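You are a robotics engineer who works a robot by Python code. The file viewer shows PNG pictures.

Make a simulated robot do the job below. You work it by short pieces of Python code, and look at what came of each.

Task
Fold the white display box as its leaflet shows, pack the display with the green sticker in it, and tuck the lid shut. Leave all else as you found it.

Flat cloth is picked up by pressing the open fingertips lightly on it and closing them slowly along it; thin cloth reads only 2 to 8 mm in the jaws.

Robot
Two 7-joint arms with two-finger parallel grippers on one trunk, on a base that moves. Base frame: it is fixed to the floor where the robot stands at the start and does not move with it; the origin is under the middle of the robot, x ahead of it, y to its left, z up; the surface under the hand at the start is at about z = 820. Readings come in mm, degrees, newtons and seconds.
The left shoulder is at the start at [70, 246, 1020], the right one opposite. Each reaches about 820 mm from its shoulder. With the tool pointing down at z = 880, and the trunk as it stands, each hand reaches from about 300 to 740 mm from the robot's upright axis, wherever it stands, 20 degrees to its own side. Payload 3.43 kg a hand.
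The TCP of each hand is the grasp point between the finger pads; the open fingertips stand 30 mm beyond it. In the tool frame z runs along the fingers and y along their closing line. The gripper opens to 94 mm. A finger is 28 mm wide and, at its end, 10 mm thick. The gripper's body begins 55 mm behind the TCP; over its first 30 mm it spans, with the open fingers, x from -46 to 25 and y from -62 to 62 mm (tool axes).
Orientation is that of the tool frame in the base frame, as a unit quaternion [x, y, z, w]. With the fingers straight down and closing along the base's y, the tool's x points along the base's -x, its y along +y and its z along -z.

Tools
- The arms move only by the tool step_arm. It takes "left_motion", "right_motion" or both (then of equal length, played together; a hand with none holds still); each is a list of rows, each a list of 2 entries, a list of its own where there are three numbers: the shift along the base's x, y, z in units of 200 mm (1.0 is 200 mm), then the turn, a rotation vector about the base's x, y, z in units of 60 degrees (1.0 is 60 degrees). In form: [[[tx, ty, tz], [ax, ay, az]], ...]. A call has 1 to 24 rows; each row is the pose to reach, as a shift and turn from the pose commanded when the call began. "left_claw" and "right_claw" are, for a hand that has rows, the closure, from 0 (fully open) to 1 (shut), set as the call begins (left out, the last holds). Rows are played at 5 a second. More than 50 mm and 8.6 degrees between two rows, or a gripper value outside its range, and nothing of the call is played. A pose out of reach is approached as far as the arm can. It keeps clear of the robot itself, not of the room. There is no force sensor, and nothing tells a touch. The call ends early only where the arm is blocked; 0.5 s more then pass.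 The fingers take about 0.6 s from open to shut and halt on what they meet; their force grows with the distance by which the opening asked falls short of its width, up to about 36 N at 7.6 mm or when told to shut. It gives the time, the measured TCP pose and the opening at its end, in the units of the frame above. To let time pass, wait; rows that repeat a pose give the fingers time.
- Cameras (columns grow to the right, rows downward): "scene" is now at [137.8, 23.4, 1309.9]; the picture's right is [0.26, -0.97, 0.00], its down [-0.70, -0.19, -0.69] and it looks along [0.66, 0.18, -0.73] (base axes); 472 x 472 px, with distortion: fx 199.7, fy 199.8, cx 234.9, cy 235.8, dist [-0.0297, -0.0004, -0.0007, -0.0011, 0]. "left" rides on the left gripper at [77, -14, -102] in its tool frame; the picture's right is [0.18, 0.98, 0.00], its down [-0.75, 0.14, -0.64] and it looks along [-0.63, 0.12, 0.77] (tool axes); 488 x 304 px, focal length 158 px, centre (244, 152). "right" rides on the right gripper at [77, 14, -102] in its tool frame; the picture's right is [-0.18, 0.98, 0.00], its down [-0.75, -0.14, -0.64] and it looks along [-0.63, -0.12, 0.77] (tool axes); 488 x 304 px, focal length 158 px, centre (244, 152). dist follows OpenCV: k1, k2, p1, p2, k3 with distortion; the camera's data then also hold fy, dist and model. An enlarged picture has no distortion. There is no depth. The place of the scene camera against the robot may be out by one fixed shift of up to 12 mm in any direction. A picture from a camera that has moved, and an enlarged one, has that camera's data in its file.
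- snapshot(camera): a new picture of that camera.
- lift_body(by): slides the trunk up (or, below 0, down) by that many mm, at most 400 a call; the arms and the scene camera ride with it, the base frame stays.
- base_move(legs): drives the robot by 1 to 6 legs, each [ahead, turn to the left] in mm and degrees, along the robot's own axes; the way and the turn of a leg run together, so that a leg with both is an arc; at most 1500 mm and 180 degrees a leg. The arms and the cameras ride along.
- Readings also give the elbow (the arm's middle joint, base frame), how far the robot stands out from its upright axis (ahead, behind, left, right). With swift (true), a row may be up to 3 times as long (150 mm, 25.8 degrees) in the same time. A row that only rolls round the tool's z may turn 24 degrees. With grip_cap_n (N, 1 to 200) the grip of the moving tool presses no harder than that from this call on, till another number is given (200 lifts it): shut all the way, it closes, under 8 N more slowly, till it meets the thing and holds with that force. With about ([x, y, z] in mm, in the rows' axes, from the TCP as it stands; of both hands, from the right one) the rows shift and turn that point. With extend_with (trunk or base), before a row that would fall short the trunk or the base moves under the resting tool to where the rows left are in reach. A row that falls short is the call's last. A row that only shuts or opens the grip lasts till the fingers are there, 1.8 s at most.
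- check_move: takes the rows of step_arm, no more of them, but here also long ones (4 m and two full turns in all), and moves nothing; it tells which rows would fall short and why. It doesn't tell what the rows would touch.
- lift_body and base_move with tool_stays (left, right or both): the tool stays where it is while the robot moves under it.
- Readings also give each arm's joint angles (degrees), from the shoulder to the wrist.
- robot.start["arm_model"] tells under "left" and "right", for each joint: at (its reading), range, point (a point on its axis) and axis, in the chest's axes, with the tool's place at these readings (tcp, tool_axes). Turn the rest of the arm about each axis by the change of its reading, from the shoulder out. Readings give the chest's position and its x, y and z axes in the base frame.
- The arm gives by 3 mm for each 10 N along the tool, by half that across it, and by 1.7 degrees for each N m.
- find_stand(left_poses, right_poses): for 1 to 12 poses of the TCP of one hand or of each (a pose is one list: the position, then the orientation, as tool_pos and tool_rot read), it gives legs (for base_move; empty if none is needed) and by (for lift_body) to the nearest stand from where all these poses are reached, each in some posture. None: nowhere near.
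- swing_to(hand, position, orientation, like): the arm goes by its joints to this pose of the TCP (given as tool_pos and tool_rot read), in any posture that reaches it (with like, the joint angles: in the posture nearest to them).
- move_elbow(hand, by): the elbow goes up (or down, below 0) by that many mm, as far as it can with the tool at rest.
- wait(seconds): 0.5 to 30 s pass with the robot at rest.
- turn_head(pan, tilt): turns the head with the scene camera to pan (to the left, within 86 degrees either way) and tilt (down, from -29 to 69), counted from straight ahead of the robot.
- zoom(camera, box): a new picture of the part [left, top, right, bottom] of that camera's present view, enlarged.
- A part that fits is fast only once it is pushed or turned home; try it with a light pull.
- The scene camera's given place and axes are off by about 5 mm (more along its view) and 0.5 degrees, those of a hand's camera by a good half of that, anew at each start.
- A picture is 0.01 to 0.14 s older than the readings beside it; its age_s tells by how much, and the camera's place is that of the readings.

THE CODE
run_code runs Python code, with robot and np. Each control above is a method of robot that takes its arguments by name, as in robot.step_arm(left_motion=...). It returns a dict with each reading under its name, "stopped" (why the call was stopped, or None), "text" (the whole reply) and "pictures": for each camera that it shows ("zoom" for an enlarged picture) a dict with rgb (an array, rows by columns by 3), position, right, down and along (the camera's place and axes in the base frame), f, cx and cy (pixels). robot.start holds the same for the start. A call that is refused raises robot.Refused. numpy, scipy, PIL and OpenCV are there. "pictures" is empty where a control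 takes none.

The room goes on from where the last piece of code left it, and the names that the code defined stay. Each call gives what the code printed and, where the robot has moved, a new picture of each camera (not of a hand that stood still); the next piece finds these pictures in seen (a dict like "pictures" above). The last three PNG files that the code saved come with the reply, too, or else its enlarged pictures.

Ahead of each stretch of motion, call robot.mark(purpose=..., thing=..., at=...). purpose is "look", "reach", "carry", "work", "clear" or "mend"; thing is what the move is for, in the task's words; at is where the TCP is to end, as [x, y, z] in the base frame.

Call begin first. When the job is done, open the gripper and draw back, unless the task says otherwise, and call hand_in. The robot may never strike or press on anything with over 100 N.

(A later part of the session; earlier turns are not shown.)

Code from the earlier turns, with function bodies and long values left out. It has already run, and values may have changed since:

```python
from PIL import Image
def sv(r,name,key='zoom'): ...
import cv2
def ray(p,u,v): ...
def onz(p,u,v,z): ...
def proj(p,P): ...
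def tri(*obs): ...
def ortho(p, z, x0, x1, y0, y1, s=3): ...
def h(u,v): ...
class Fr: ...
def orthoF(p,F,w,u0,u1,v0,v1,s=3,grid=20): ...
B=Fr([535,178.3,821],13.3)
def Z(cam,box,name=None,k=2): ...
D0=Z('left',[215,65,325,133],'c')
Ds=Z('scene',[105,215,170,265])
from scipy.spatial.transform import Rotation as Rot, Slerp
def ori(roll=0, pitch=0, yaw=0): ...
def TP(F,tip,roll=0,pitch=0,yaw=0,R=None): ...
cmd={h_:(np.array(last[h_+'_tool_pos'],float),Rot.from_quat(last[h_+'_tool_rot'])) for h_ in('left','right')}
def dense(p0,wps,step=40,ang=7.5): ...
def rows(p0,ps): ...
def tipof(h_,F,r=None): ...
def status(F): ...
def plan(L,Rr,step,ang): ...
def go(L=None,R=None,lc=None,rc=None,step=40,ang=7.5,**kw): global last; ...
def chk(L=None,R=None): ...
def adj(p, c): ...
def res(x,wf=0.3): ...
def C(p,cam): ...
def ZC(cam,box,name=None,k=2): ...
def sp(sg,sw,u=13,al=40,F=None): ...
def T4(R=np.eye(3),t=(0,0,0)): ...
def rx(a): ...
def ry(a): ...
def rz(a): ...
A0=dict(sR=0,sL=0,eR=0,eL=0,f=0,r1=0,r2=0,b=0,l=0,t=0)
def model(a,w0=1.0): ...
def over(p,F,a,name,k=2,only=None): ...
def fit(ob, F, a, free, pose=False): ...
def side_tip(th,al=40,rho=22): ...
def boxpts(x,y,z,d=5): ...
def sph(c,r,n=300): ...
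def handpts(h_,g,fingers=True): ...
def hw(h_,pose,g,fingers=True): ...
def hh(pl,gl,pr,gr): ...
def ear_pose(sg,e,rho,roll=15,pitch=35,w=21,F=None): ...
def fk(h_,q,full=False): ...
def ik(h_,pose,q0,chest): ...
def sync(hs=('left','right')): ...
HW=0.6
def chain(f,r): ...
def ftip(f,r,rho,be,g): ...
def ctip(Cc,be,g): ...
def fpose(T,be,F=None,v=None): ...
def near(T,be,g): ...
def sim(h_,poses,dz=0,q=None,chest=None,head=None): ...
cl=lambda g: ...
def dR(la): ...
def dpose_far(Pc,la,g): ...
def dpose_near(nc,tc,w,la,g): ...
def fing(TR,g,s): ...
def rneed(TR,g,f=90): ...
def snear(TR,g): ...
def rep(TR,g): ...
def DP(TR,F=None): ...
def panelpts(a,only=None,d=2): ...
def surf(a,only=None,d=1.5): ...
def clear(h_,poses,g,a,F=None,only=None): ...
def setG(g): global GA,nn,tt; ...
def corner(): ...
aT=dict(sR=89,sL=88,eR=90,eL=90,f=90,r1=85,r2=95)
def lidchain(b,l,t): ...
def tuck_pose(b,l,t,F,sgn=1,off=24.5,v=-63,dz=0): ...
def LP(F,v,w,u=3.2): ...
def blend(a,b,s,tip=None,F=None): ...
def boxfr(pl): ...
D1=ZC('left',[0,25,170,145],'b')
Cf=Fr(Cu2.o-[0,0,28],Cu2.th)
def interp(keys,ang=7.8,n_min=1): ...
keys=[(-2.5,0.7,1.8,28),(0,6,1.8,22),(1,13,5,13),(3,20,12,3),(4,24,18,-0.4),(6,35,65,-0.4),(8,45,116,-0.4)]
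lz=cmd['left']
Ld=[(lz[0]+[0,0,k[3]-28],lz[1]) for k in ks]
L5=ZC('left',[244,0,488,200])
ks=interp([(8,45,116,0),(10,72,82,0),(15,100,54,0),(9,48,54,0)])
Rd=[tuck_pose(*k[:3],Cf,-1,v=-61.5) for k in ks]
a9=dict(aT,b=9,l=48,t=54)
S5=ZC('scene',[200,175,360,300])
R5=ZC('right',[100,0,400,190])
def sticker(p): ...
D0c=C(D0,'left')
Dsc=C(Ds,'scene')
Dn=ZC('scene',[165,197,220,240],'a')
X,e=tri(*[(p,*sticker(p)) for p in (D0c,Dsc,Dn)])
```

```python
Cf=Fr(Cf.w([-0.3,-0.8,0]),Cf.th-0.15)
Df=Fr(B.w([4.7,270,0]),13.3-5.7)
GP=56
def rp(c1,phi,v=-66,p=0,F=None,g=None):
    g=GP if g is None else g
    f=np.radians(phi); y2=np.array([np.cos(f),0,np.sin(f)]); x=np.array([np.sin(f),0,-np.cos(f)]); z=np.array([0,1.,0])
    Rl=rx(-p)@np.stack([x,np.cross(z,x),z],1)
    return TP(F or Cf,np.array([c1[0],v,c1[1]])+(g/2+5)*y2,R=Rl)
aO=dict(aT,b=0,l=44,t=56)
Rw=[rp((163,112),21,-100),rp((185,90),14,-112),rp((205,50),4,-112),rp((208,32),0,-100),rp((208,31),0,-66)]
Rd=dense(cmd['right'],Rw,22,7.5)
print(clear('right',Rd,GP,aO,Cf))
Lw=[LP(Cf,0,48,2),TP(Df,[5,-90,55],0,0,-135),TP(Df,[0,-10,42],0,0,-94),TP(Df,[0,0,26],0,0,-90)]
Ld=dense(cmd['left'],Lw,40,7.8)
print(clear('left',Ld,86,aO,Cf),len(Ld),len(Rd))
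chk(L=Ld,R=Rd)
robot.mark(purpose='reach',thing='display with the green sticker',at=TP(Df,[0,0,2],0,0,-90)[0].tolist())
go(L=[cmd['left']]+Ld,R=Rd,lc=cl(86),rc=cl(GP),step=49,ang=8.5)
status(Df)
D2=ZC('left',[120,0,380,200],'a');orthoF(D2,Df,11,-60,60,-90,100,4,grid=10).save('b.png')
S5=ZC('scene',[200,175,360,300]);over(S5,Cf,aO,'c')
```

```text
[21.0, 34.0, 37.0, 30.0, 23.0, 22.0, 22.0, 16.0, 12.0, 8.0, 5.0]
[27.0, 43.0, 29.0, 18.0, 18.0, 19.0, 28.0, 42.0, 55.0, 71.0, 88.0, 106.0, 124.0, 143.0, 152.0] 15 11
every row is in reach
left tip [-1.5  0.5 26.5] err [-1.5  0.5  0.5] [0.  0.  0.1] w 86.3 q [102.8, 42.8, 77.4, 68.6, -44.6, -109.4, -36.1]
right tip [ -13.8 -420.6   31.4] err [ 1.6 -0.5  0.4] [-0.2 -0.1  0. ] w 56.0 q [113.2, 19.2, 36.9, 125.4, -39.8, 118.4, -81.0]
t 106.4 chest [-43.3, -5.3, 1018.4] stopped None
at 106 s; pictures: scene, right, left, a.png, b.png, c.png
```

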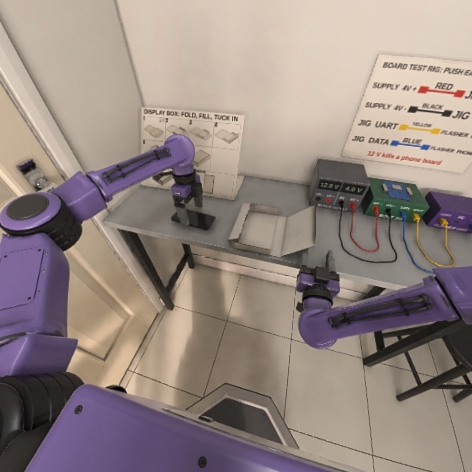

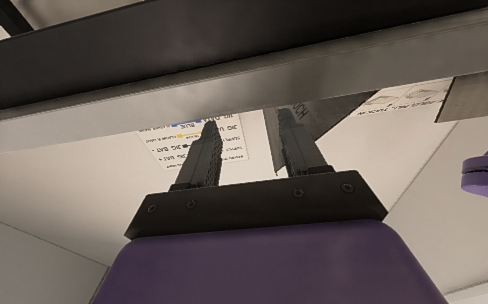

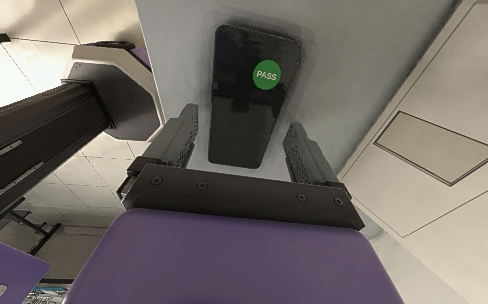

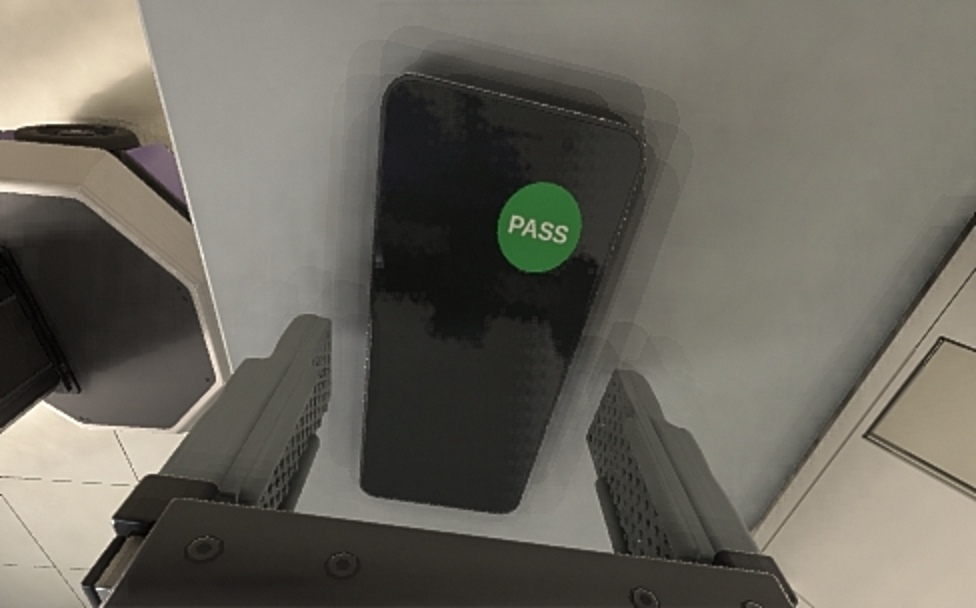

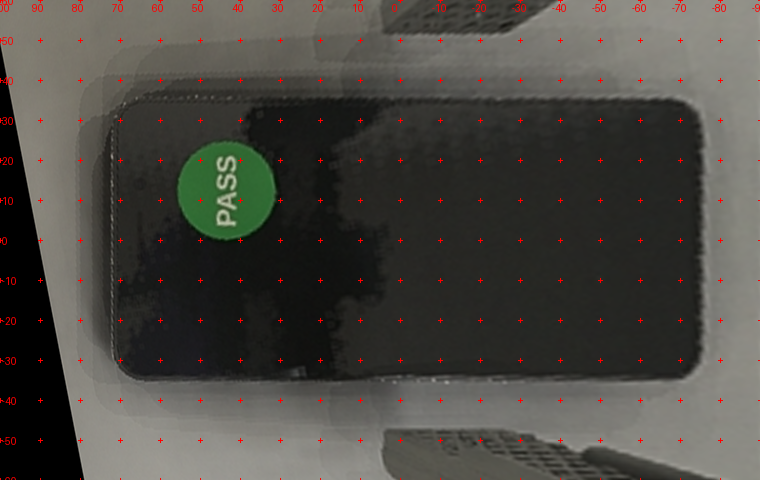

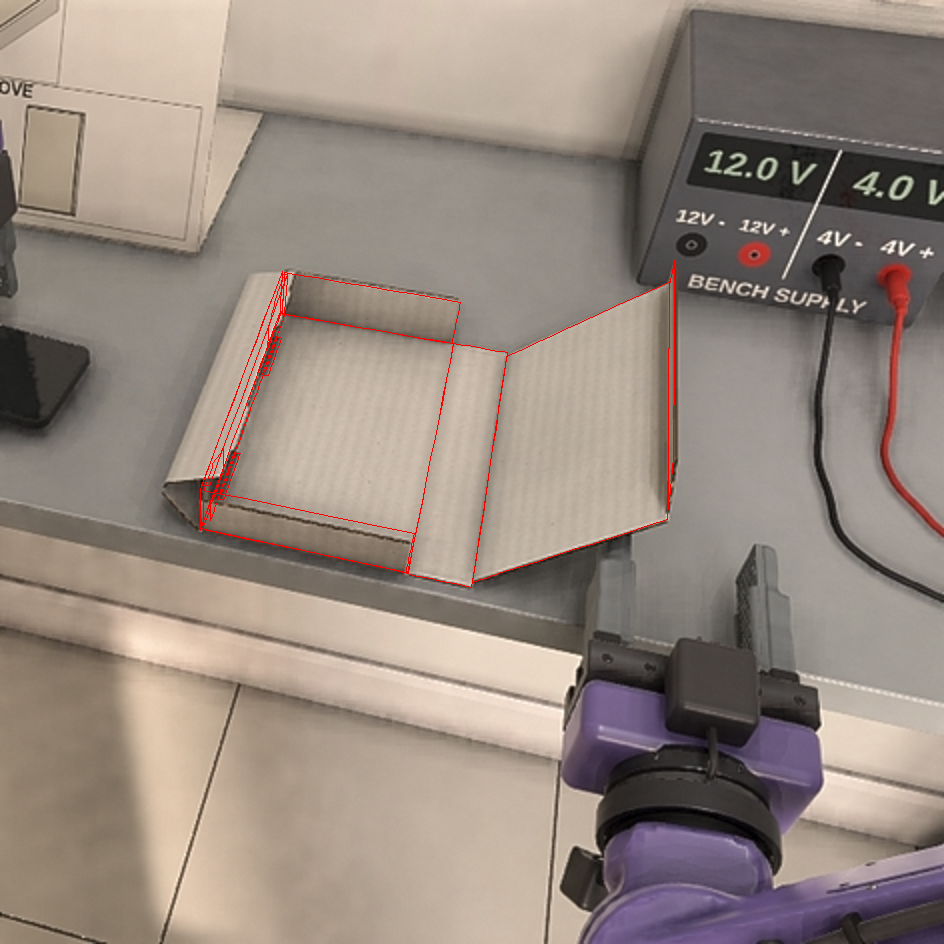

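```python
import inspect
print(aT,aO,Cf.o,Cf.th)
p1=ZC('scene',[200,175,360,300])
```

```text
{'sR': 89, 'sL': 88, 'eR': 90, 'eL': 90, 'f': 90, 'r1': 85, 'r2': 95} {'sR': 89, 'sL': 88, 'eR': 90, 'eL': 90, 'f': 90, 'r1': 85, 'r2': 95, 'b': 0, 'l': 44, 't': 56} [526.6735389  273.37748372 821.        ] -76.72611726889784
at 106 s; pictures: 275_zoom.png
```

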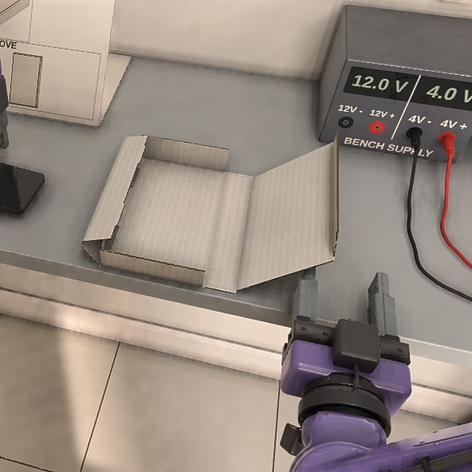

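```python
status(Cf)
p2=ZC('scene',[220,203,285,273],'a')
pr=robot.snapshot(camera='right')['pictures']['right']; pl=robot.snapshot(camera='left')['pictures']['left']
Image.fromarray(pr['rgb']).resize((976,608),Image.BICUBIC).save('r.png');Image.fromarray(pl['rgb']).resize((976,608),Image.BICUBIC).save('l.png')
```

```text
left tip [-176.2  -10.6   26.5] err [-0.6 -1.5  0.5] [0.  0.  0.1] w 86.3 q [102.8, 42.8, 77.4, 68.6, -44.6, -109.4, -36.1]
right tip [241.6 -64.5  31.4] err [0.6 1.5 0.4] [ 0.1 -0.2  0. ] w 56.0 q [113.2, 19.2, 36.9, 125.4, -39.8, 118.4, -81.0]
t 106.4 chest [-43.3, -5.3, 1018.4] stopped None
at 106 s; pictures: a.png, r.png, l.png
```

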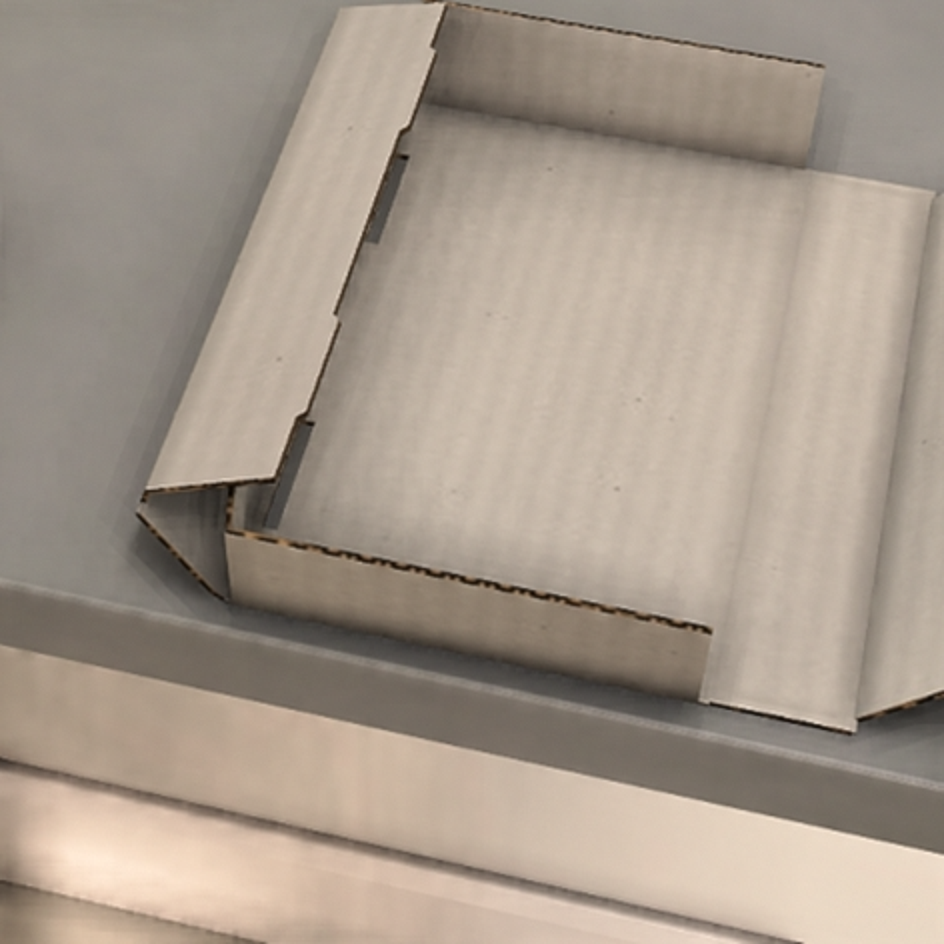

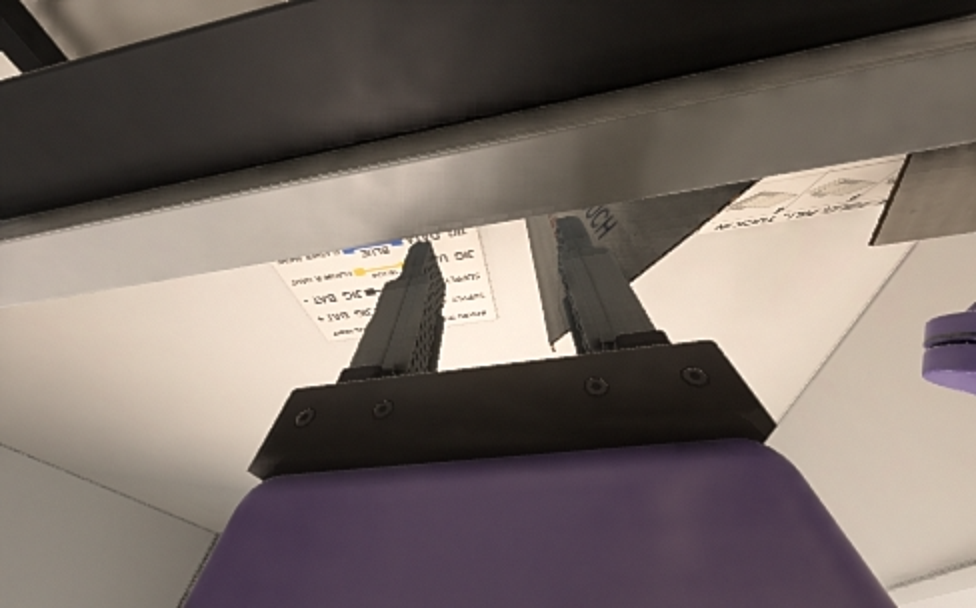

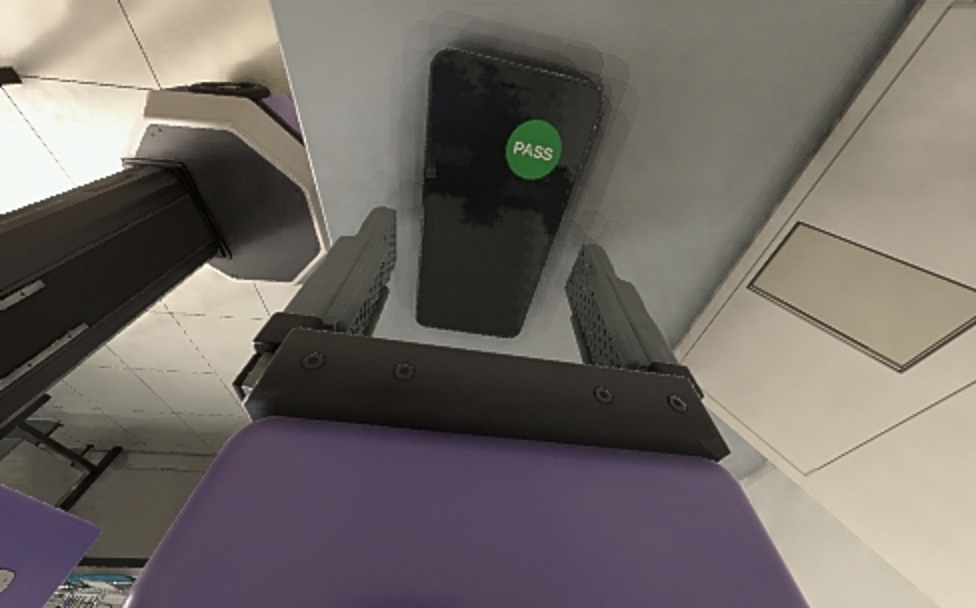

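```python
ob=[(p2,'sideR',0,(229,601)),(p2,'sideR',1,(227,534)),(p2,'sideR',2,(711,631)),(p2,'sideR',3,(707,703)),(p2,'sideL',2,(823,66)),(p2,'sideL',3,(806,168)),
(p2,'front',1,(139,514)),(p2,'inner',0,(147,491)),(p2,'inner',1,(275,480)),(p2,'inner',11,(338,8)),(p2,'inner',10,(443,2)),(p2,'back',1,(855,729)),(p2,'back',2,(935,192))]
aM,Cm=fit(ob,Cf,{**aO,'f':50,'r1':50,'r2':55},['sR','sL','f','r1','r2'],pose=True)
over(p2,Cm,aM,'a')
p3=ZC('scene',[226,228,252,254],'b'); p4=ZC('scene',[236,195,262,221],'c')
print(A0)
```

```text
{'sR': 78.3, 'sL': 82.4, 'f': 52.0, 'r1': 53.0, 'r2': 56.8, 'du': -0.3, 'dv': -0.9, 'dth': 0.4} res mm [1.0, 0.3, -0.4, -0.3, 1.2, 0.4, -1.0, -0.7, 0.6, 0.1, -0.4, 0.3, -0.1, -0.4, -0.2, 0.2, -0.1, -0.3, 0.2, -0.2, 0.1, 0.3, 0.0, 1.0, -0.8, -0.7]
{'sR': 0, 'sL': 0, 'eR': 0, 'eL': 0, 'f': 0, 'r1': 0, 'r2': 0, 'b': 0, 'l': 0, 't': 0}
at 106 s; pictures: a.png, b.png, c.png
```

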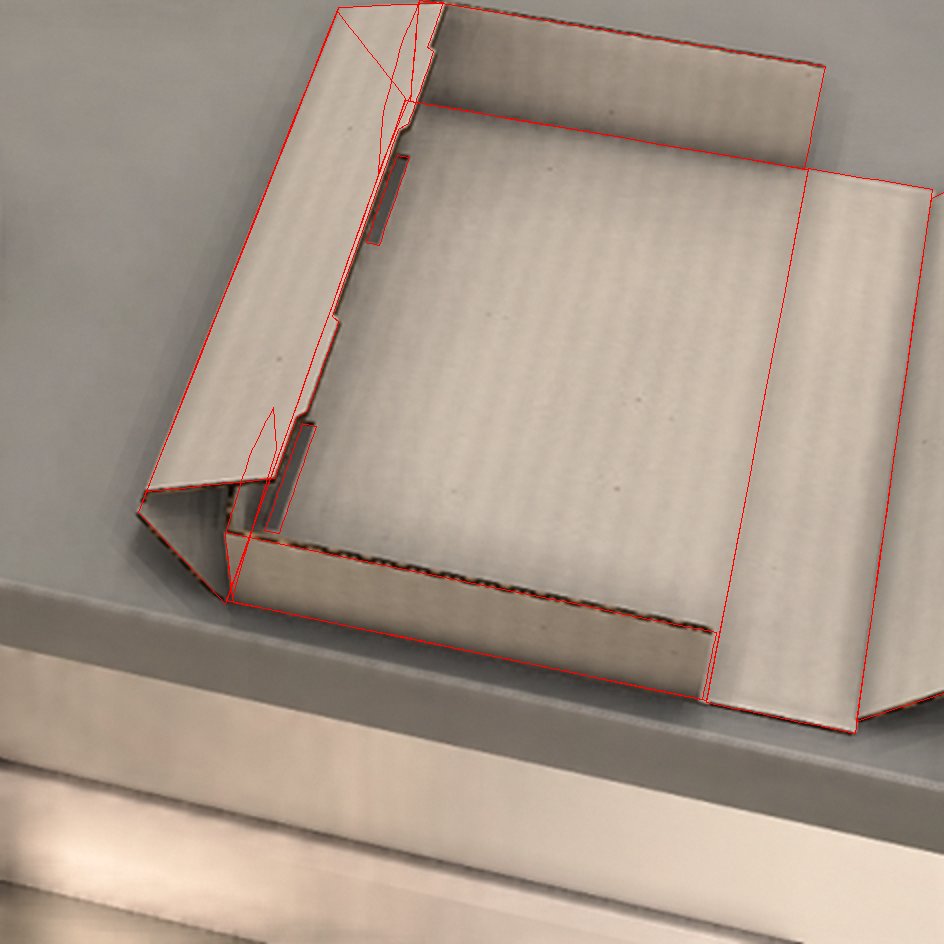

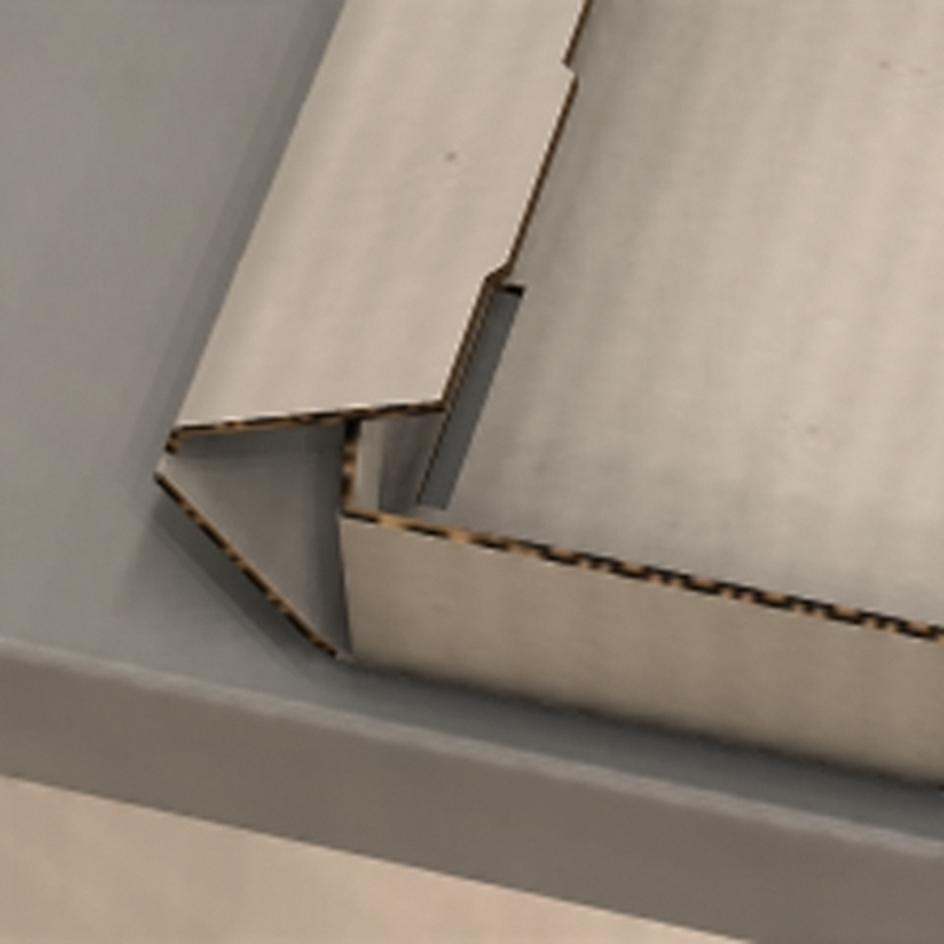

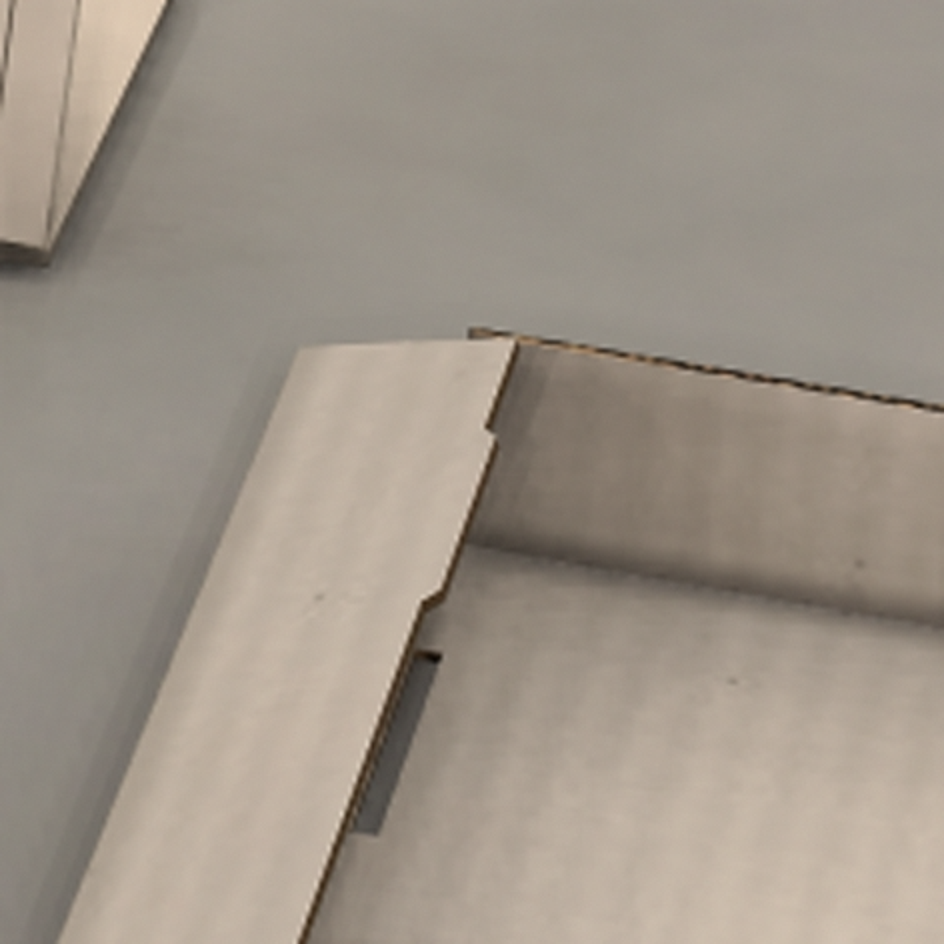

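```python
print(go.__code__.co_filename, LP.__code__.co_filename, dpose_near.__code__.co_filename, setG.__code__.co_filename, rp.__code__.co_filename)
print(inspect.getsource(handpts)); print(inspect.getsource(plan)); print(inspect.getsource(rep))
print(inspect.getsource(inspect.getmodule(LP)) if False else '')
import linecache
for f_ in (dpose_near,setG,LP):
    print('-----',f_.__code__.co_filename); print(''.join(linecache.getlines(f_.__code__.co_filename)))
```

```text
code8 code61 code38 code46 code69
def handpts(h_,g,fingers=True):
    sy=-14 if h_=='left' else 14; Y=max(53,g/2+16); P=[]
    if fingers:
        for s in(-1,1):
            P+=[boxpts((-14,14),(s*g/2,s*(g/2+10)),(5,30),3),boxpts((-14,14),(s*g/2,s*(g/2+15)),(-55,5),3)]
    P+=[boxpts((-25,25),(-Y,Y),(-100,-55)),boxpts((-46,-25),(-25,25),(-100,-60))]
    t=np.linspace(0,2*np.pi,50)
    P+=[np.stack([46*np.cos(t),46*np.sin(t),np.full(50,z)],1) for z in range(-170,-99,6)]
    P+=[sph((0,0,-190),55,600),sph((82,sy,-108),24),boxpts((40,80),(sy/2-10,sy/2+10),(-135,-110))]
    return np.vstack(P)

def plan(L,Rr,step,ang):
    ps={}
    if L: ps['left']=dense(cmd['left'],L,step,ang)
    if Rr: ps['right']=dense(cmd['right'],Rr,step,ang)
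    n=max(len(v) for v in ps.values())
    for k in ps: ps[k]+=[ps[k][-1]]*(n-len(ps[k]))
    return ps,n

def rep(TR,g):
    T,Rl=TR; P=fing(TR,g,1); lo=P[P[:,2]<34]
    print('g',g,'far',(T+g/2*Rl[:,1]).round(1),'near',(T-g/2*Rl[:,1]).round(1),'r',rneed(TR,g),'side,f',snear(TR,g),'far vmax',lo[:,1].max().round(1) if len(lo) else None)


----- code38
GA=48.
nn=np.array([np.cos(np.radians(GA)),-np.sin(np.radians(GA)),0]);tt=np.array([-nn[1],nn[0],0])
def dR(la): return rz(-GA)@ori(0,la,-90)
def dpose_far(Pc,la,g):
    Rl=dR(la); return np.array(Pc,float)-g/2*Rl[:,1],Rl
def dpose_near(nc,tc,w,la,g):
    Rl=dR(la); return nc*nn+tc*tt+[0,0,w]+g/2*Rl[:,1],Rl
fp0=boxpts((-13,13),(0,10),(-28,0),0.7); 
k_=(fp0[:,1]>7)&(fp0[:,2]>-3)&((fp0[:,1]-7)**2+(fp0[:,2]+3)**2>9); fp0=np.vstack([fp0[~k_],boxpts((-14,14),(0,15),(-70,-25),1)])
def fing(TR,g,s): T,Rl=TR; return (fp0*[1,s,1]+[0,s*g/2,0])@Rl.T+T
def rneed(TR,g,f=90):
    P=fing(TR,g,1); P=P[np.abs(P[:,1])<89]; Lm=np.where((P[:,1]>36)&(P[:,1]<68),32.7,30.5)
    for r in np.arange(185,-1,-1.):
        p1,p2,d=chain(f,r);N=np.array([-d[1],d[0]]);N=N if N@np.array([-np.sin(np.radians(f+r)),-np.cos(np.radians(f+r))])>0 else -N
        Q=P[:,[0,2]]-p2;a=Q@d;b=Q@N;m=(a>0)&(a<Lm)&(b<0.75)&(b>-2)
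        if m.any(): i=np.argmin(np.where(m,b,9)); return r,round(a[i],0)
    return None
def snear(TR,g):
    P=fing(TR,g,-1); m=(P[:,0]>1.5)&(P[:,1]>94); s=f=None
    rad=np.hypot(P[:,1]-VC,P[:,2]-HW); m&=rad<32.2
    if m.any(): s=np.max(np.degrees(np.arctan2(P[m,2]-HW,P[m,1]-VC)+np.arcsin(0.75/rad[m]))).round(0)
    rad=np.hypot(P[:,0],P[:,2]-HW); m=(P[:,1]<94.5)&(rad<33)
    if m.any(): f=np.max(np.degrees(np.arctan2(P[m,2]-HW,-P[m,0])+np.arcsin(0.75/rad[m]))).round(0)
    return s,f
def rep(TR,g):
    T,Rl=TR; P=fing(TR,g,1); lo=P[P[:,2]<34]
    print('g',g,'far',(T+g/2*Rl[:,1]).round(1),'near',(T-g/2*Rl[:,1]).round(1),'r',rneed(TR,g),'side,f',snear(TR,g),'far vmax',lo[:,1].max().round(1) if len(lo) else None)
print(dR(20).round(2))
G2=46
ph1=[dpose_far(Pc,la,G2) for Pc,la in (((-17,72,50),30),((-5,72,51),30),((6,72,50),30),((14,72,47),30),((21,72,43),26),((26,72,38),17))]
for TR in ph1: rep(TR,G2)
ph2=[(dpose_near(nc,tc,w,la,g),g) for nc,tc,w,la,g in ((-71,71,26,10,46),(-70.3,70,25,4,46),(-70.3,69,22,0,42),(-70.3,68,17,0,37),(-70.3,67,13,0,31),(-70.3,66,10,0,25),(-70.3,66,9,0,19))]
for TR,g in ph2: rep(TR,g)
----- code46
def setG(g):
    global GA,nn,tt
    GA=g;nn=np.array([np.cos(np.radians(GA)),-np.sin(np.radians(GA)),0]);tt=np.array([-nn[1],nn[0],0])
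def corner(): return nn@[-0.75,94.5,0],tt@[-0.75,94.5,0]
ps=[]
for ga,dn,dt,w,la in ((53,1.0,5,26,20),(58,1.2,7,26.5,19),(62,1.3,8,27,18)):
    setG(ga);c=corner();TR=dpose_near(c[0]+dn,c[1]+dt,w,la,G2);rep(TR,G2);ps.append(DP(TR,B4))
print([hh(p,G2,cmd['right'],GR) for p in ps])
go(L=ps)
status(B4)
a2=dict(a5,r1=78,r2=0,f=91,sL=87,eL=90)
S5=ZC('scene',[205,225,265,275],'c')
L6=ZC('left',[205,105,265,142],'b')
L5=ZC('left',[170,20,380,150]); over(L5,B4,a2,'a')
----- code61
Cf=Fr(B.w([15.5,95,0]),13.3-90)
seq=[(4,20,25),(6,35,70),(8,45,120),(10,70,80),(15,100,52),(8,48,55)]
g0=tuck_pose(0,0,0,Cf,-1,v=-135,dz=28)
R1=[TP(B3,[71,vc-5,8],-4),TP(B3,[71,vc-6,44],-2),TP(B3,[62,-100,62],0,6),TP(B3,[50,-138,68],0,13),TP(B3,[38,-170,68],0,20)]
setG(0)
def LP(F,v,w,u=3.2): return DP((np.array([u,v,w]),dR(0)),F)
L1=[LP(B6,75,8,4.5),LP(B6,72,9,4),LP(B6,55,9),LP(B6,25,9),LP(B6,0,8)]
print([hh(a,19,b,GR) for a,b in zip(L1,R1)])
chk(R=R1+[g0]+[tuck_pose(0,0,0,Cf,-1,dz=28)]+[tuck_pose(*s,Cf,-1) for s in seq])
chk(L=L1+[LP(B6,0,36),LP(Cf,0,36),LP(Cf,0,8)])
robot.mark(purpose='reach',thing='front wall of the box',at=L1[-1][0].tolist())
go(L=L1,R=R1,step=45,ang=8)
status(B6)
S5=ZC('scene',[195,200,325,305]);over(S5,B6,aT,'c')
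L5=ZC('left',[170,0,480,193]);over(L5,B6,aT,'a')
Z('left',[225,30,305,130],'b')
at 106 s; pictures: none, as the robot has not moved
```

```python
ps_=robot.snapshot(camera='scene')['pictures']['scene']
Image.fromarray(ps_['rgb']).resize((944,944),Image.BICUBIC).save('a.png')
Z('scene',[130,110,250,230],'b')
```

```text
at 106 s; pictures: a.png, b.png
```

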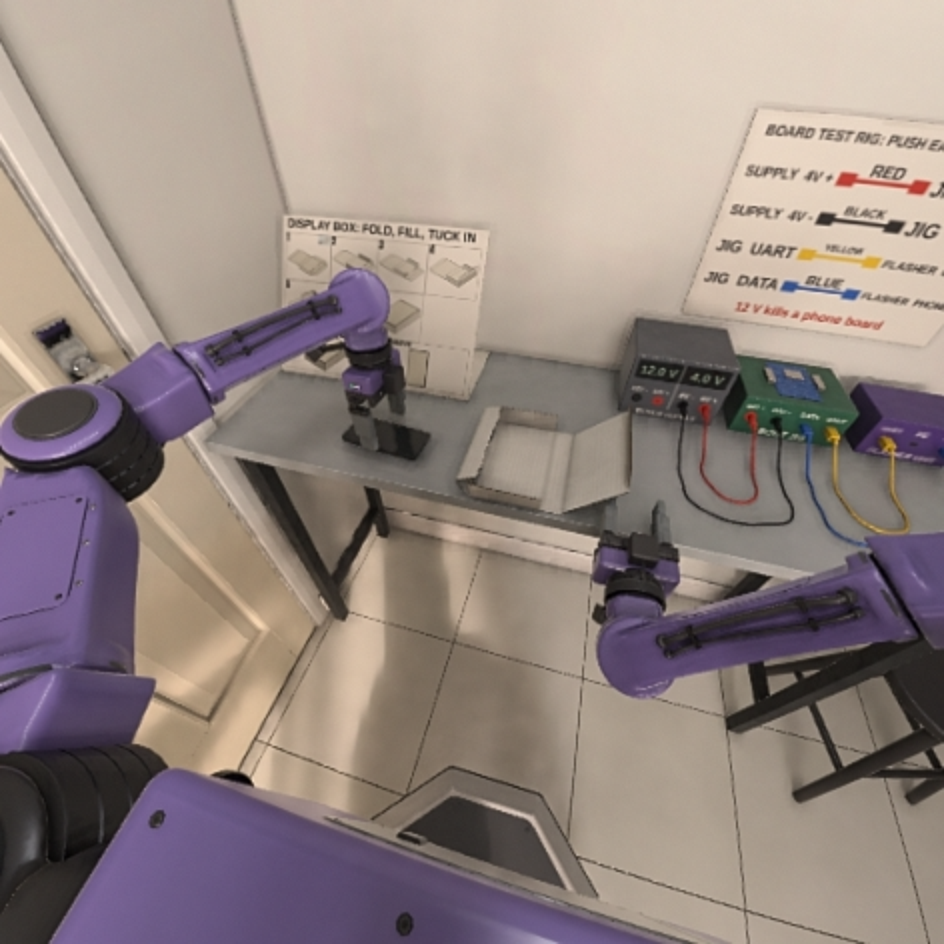

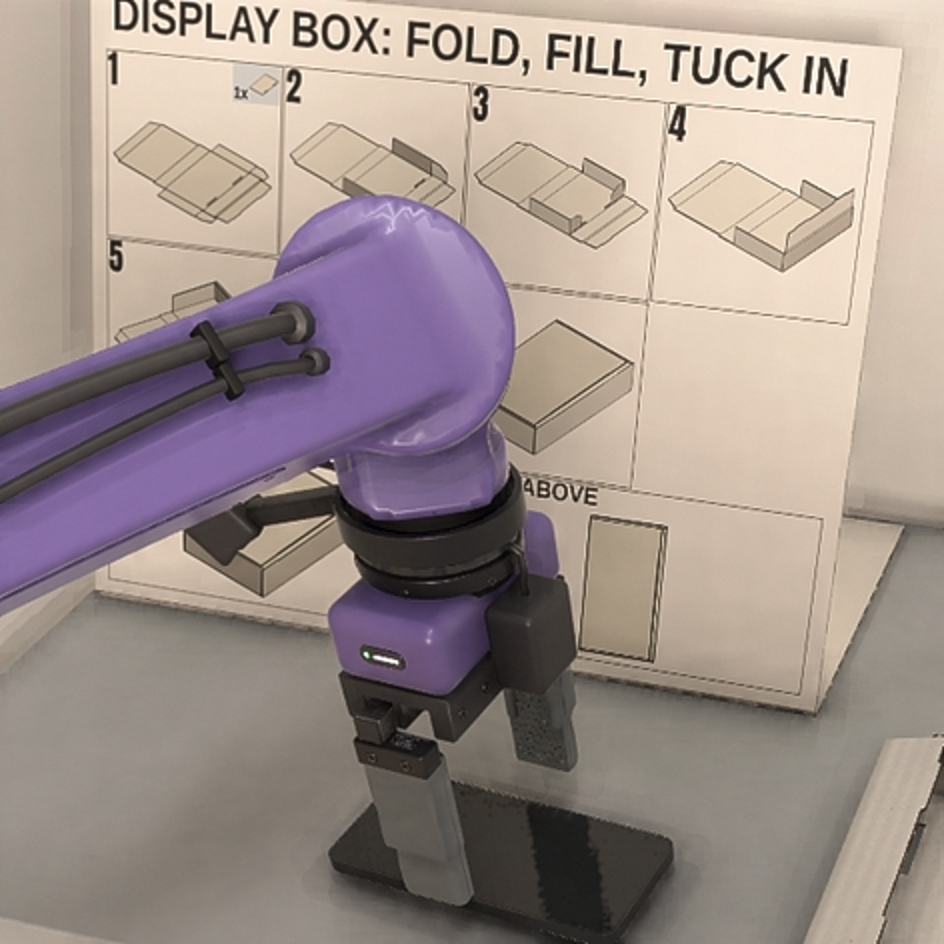

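```python
print(HW)
print({k:[j['range'] for j in v['joints']] if 'joints' in v else v for k,v in robot.start['arm_model'].items()} if False else '')
Cf=Cm; setG(0); V0=10
aM.update(eR=80,eL=80)
def tent(f,de,g,ro):
    # outer tip on the outer wall at radius ro, inner tip on the inner wall (de below level); returns O, lambda, rho
    r=de+180-f; p1,p2,d=chain(f,r); n=np.array([-d[1],d[0]])
    df=np.array([-np.cos(np.radians(f)),np.sin(np.radians(f))]); O=np.array([0,HW])+ro*df+0.75*np.array([-df[1],df[0]])
    A=p2+0.75*n-O; b=A@d; rho=-b+np.sqrt(b*b-(A@A-g*g)); I=p2+0.75*n+rho*d
    la=np.degrees(np.arctan2(*(I-O)[::-1]))
    ear=[(p2[1]+(u-p2[0])*d[1]/d[0]-0.75/d[0]).round(1) for u in (0,2,4)]
    return O,la,rho,r,ear
for k in ((52,-18,22,27),(60,-5,22,27),(70,11,22,26.5),(80,27,22,25),(87,40,22,21),(90,50,22,15)):
    O,la,rho,r,ear=tent(*k); print(k,O.round(1),round(la,1),'rho',round(rho,1),'r',r,ear)
def LO(O,la,g,F=None,v=None): return DP(dpose_near(O[0],V0 if v is None else v,O[1],la,g),F or Cf)
def tabclear(h_,poses,g,F=None):
    out=[]
    for p in poses:
        P=(F or Cf).l(hw(h_,p,g)); dv=np.maximum(-101-P[:,1],0); dw=np.maximum(P[:,2],0); out.append(float(np.hypot(dv,dw).min().round(0)))
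    return out
RH=TP(Cf,[90,-93.5,5])
Rw=[rp((208,34),0,-112),(TP(Cf,[165,-128,50])[0]+Cf.R@[0,-22,-12],Slerp([0,1],Rot.concatenate([cmd['right'][1],RH[1]]))(0.45)),TP(Cf,[95,-98,50],5,-4),TP(Cf,[90,-95.5,30]),TP(Cf,[90,-95,5])]
Rd=dense(cmd['right'],Rw,40,8.2)
print(len(Rd),clear('right',Rd,34,aM,Cf),tabclear('right',Rd,56))
Lw=[TP(Df,[0,-15,40],0,0,-98),LO((-48,44),46,30),LO((-22,22.5),48,30)]
Ld=dense(cmd['left'],Lw,40,8.2)
print(len(Ld),clear('left',Ld,30,aM,Cf),tabclear('left',Ld,30))
chk(L=Ld,R=Rd)
q=sim('right',Rd[::3]+[Rd[-1]]); q=sim('left',Ld[::3]+[Ld[-1],LO((-0.75,8),0,16)])
print(hh(LO((-0.75,8),0,22),22,RH,1))
```

```text
0.6

(52, -18, 22, 27) [-17.2  21.4] 44.8 rho 18.7 r 110 [np.float64(35.9), np.float64(36.5), np.float64(37.2)]
(60, -5, 22, 27) [-14.1  23.6] 31.7 rho 19.4 r 115 [np.float64(33.3), np.float64(33.4), np.float64(33.6)]
(70, 11, 22, 26.5) [-9.8 25.2] 16.6 rho 20.2 r 121 [np.float64(32.2), np.float64(31.8), np.float64(31.4)]
(80, 27, 22, 25) [-5.1 25.1] 3.5 rho 21.4 r 127 [np.float64(33.4), np.float64(32.3), np.float64(31.3)]
(87, 40, 22, 21) [-1.8 21.5] -1.5 rho 23.2 r 133 [np.float64(35.9), np.float64(34.2), np.float64(32.6)]
(90, 50, 22, 15) [-0.8 15.6] -0.8 rho 26.3 r 140 [np.float64(38.3), np.float64(35.9), np.float64(33.5)]
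19 [15.0, 26.0, 20.0, 18.0, 19.0, 21.0, 25.0, 30.0, 36.0, 35.0, 28.0, 22.0, 18.0, 17.0, 20.0, 23.0, 21.0, 12.0, 4.0] [18.0, 23.0, 26.0, 30.0, 34.0, 39.0, 43.0, 47.0, 51.0, 50.0, 50.0, 51.0, 51.0, 52.0, 52.0, 52.0, 51.0, 30.0, 5.0]
13 [121.0, 108.0, 96.0, 85.0, 74.0, 64.0, 55.0, 49.0, 44.0, 40.0, 37.0, 32.0, 4.0] [40.0, 38.0, 37.0, 36.0, 35.0, 34.0, 34.0, 34.0, 34.0, 35.0, 36.0, 37.0, 15.0]
every row is in reach
[115.  17.  36. 129. -42. 124. -82.] 0.0 elb [ 336. -316.   95.] wr [ 309. -105. -165.]
[112.  18.  49. 131. -28. 130. -85.] 0.0 elb [ 339. -312.   90.] wr [ 289.  -57. -122.]
[105.  17.  69. 123. -10. 135. -87.] 0.0 elb [ 347. -307.   66.] wr [309.   4. -57.]
[ 98.  15.  84. 112.   3. 138. -86.] 0.0 elb [ 355. -294.   37.] wr [352.  40.   3.]
[ 89.  13.  98.  98.  11. 138. -83.] 0.0 elb [ 359. -282.   -1.] wr [417.  45.  45.]
[ 81.   9. 112.  85.  18. 136. -77.] 0.0 elb [ 358. -263.  -36.] wr [482.  32.  68.]
[ 77.   3. 113.  72.  19. 135. -76.] 0.0 elb [ 355. -234.  -56.] wr [524.  44.  28.]
[ 77.   3. 113.  72.  19. 135. -76.] 0.0 elb [ 355. -234.  -56.] wr [524.  44.  28.]
[ 103.   42.   79.   69.  -44. -112.  -41.] 0.0 elb [300. 418.  49.] wr [611. 294.  63.]
[  98.   47.   87.   75.  -47. -100.  -65.] 0.0 elb [288. 437.  30.] wr [596. 306.  59.]
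[ 91.  48.  96.  75. -44. -93. -90.] 0.0 elb [285. 442.   8.] wr [595. 319.  46.]
[  84.   45.  104.   69.  -36.  -93. -116.] 0.0 elb [294. 431. -15.] wr [611. 329.  26.]
[  78.   39.  109.   63.  -31.  -93. -133.] 0.0 elb [309. 406. -42.] wr [630. 309. -17.]
[  78.   39.  109.   63.  -31.  -93. -133.] 0.0 elb [309. 406. -42.] wr [630. 309. -17.]
[  95.   20.   87.   59.  -49. -111. -105.] 0.0 elb [352. 316.  22.] wr [629. 127.  31.]
20.0
at 106 s; pictures: scene
```

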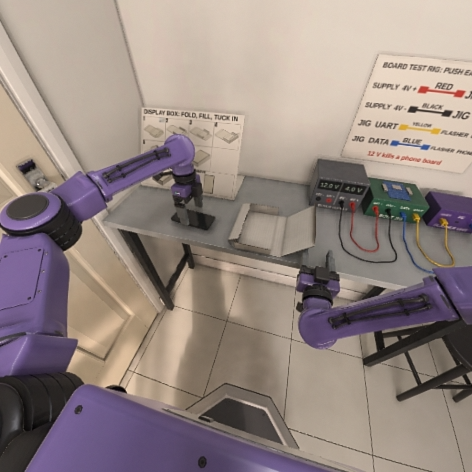

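```python
def resamp(p0,ps,n):
    # spread a path over n rows
    P=[p0]+list(ps); out=[]
    for s in np.linspace(0,len(ps),n+1)[1:]:
        i=min(int(s),len(ps)-1); t=s-i
        out.append((P[i][0]+(P[i+1][0]-P[i][0])*t,Slerp([0,1],Rot.concatenate([P[i][1],P[i+1][1]]))(min(t,1))))
    return out
Ld=dense(cmd['left'],Lw[:2],40,8.2)+[LO((-37,35),47,30),LO((-28,27),48,30),LO((-23,22.5),48,30)]
Ld=resamp(cmd['left'],Ld,len(Rd))
robot.mark(purpose='mend',thing='front wall of the box',at=Ld[-1][0].tolist())
go(L=Ld,R=Rd,lc=cl(30),rc=cl(34),step=49,ang=8.5)
status(Cf)
R5=ZC('right',[120,20,380,182]);over(R5,Cf,aM,'b')
L5=ZC('left',[120,20,380,182]);over(L5,Cf,aM,'a')
S5=ZC('scene',[200,190,310,300]);over(S5,Cf,aM,'c')
```

```text
left tip [-13.9   9.8  33.3] err [-0.9 -0.3 -0.3] [0.1 0.1 0.1] w 30.2 q [77.6, 38.8, 108.9, 62.5, -30.8, -93.1, -133.8]
right tip [ 89.2 -98.6   6.2] err [-0.7 -3.5  1.2] [-0.1  0.1  0. ] w 33.7 q [75.9, 3.3, 113.4, 73.2, 18.5, 135.4, -76.5]
t 111.0 chest [-44.2, -4.9, 1021.2] stopped None
at 111 s; pictures: scene, right, left, b.png, a.png, c.png
```

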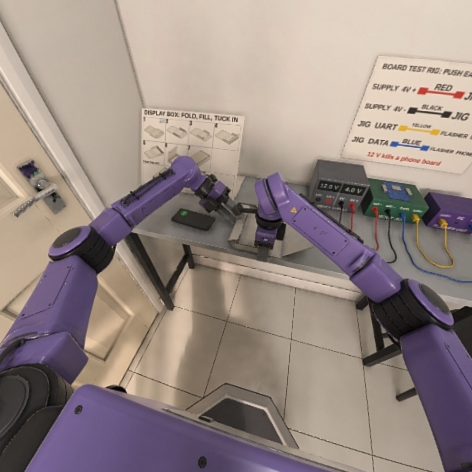

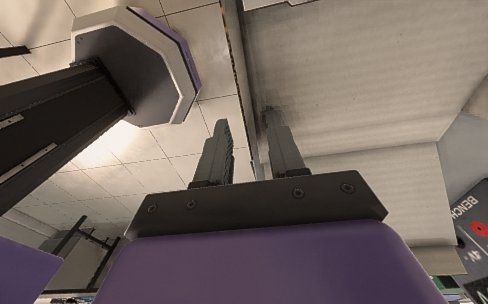

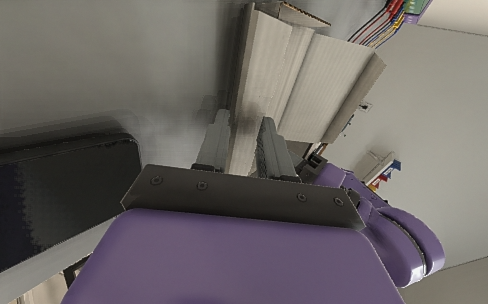

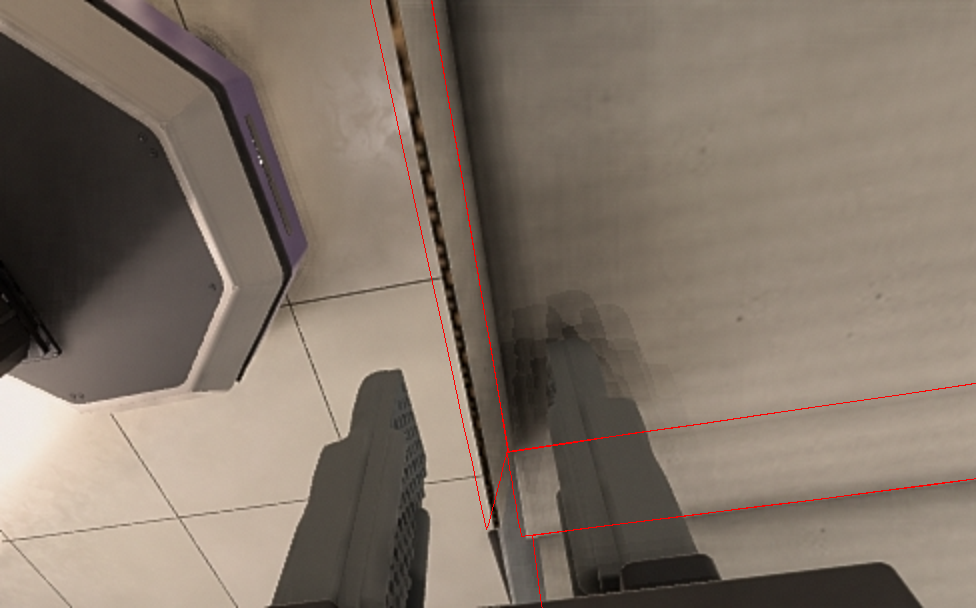

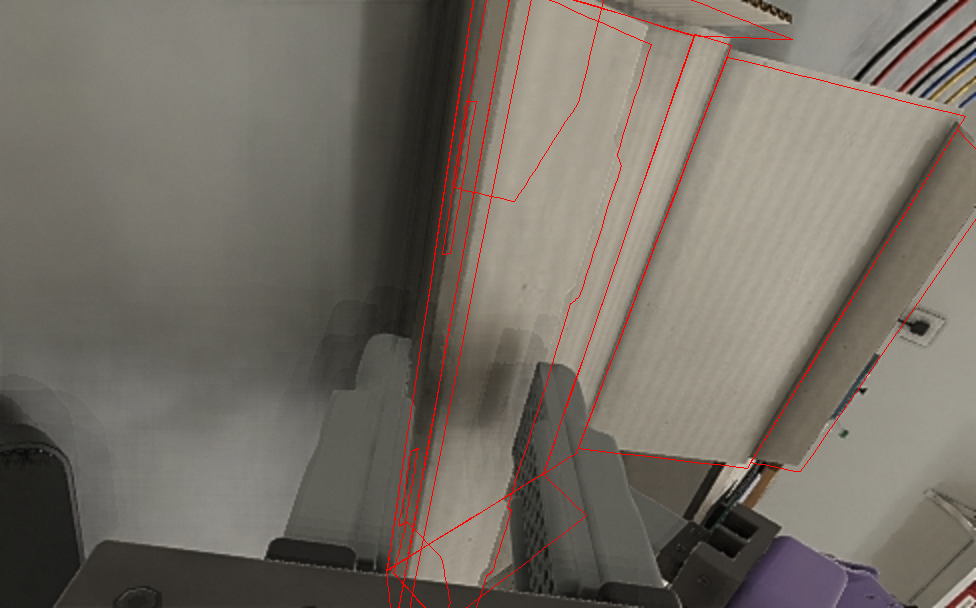

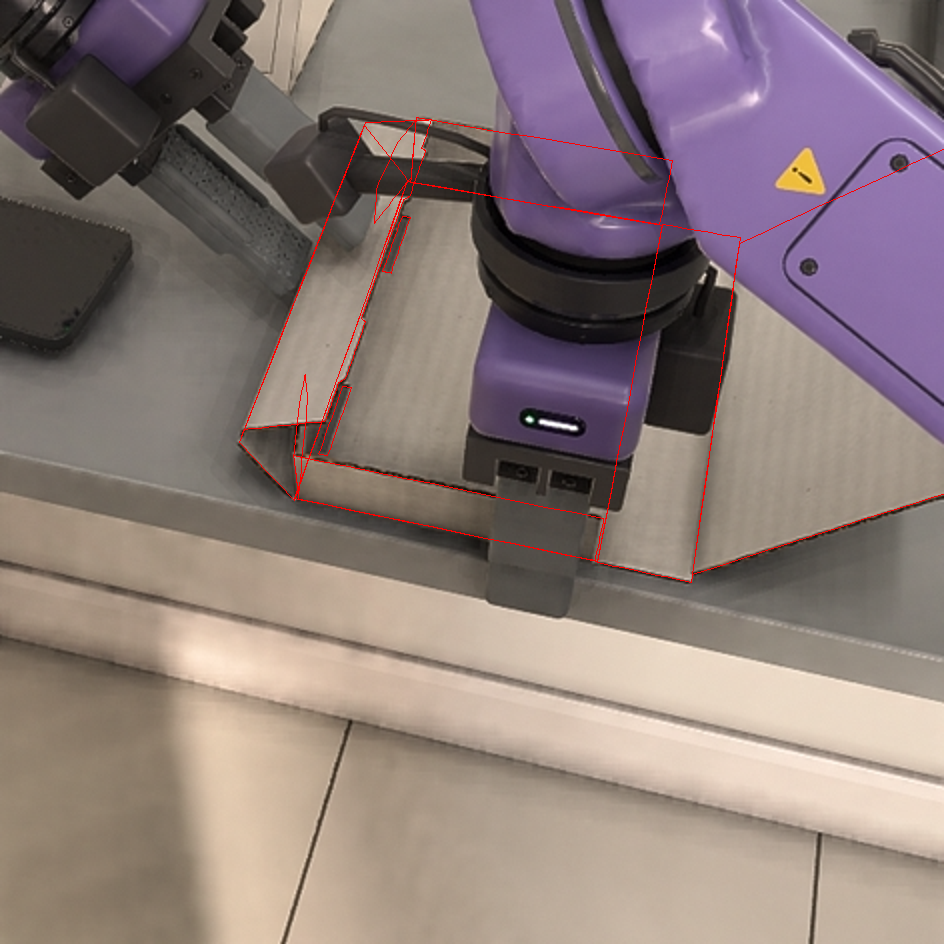

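```python
RH=TP(Cf,[90,-91.3,4.5])
robot.mark(purpose='mend',thing='side wall of the box',at=RH[0].tolist())
go(R=[RH,RH],rc=1,grip_cap_n=200)
status(Cf)
a1=dict(aM,sR=90)
R5=ZC('right',[120,0,380,162]);over(R5,Cf,a1,'b')
L5=ZC('left',[170,0,330,162]);over(L5,Cf,a1,'a')
S5=ZC('scene',[220,203,285,273]);over(S5,Cf,a1,'c')
```

```text
left tip [-14.5   8.9  33. ] err [-1.5 -1.2 -0.6] [0.1 0.1 0.1] w 30.2 q [77.6, 38.8, 108.9, 62.5, -30.8, -93.1, -133.8]
right tip [ 89.2 -95.6   6.1] err [-0.7 -4.2  1.6] [-0.1  0.2  0. ] w 0.7 q [76.2, 2.9, 113.4, 71.9, 18.8, 135.1, -77.0]
t 111.6 chest [-45.4, -5.6, 1020.0] stopped None
at 112 s; pictures: scene, right, b.png, a.png, c.png
```

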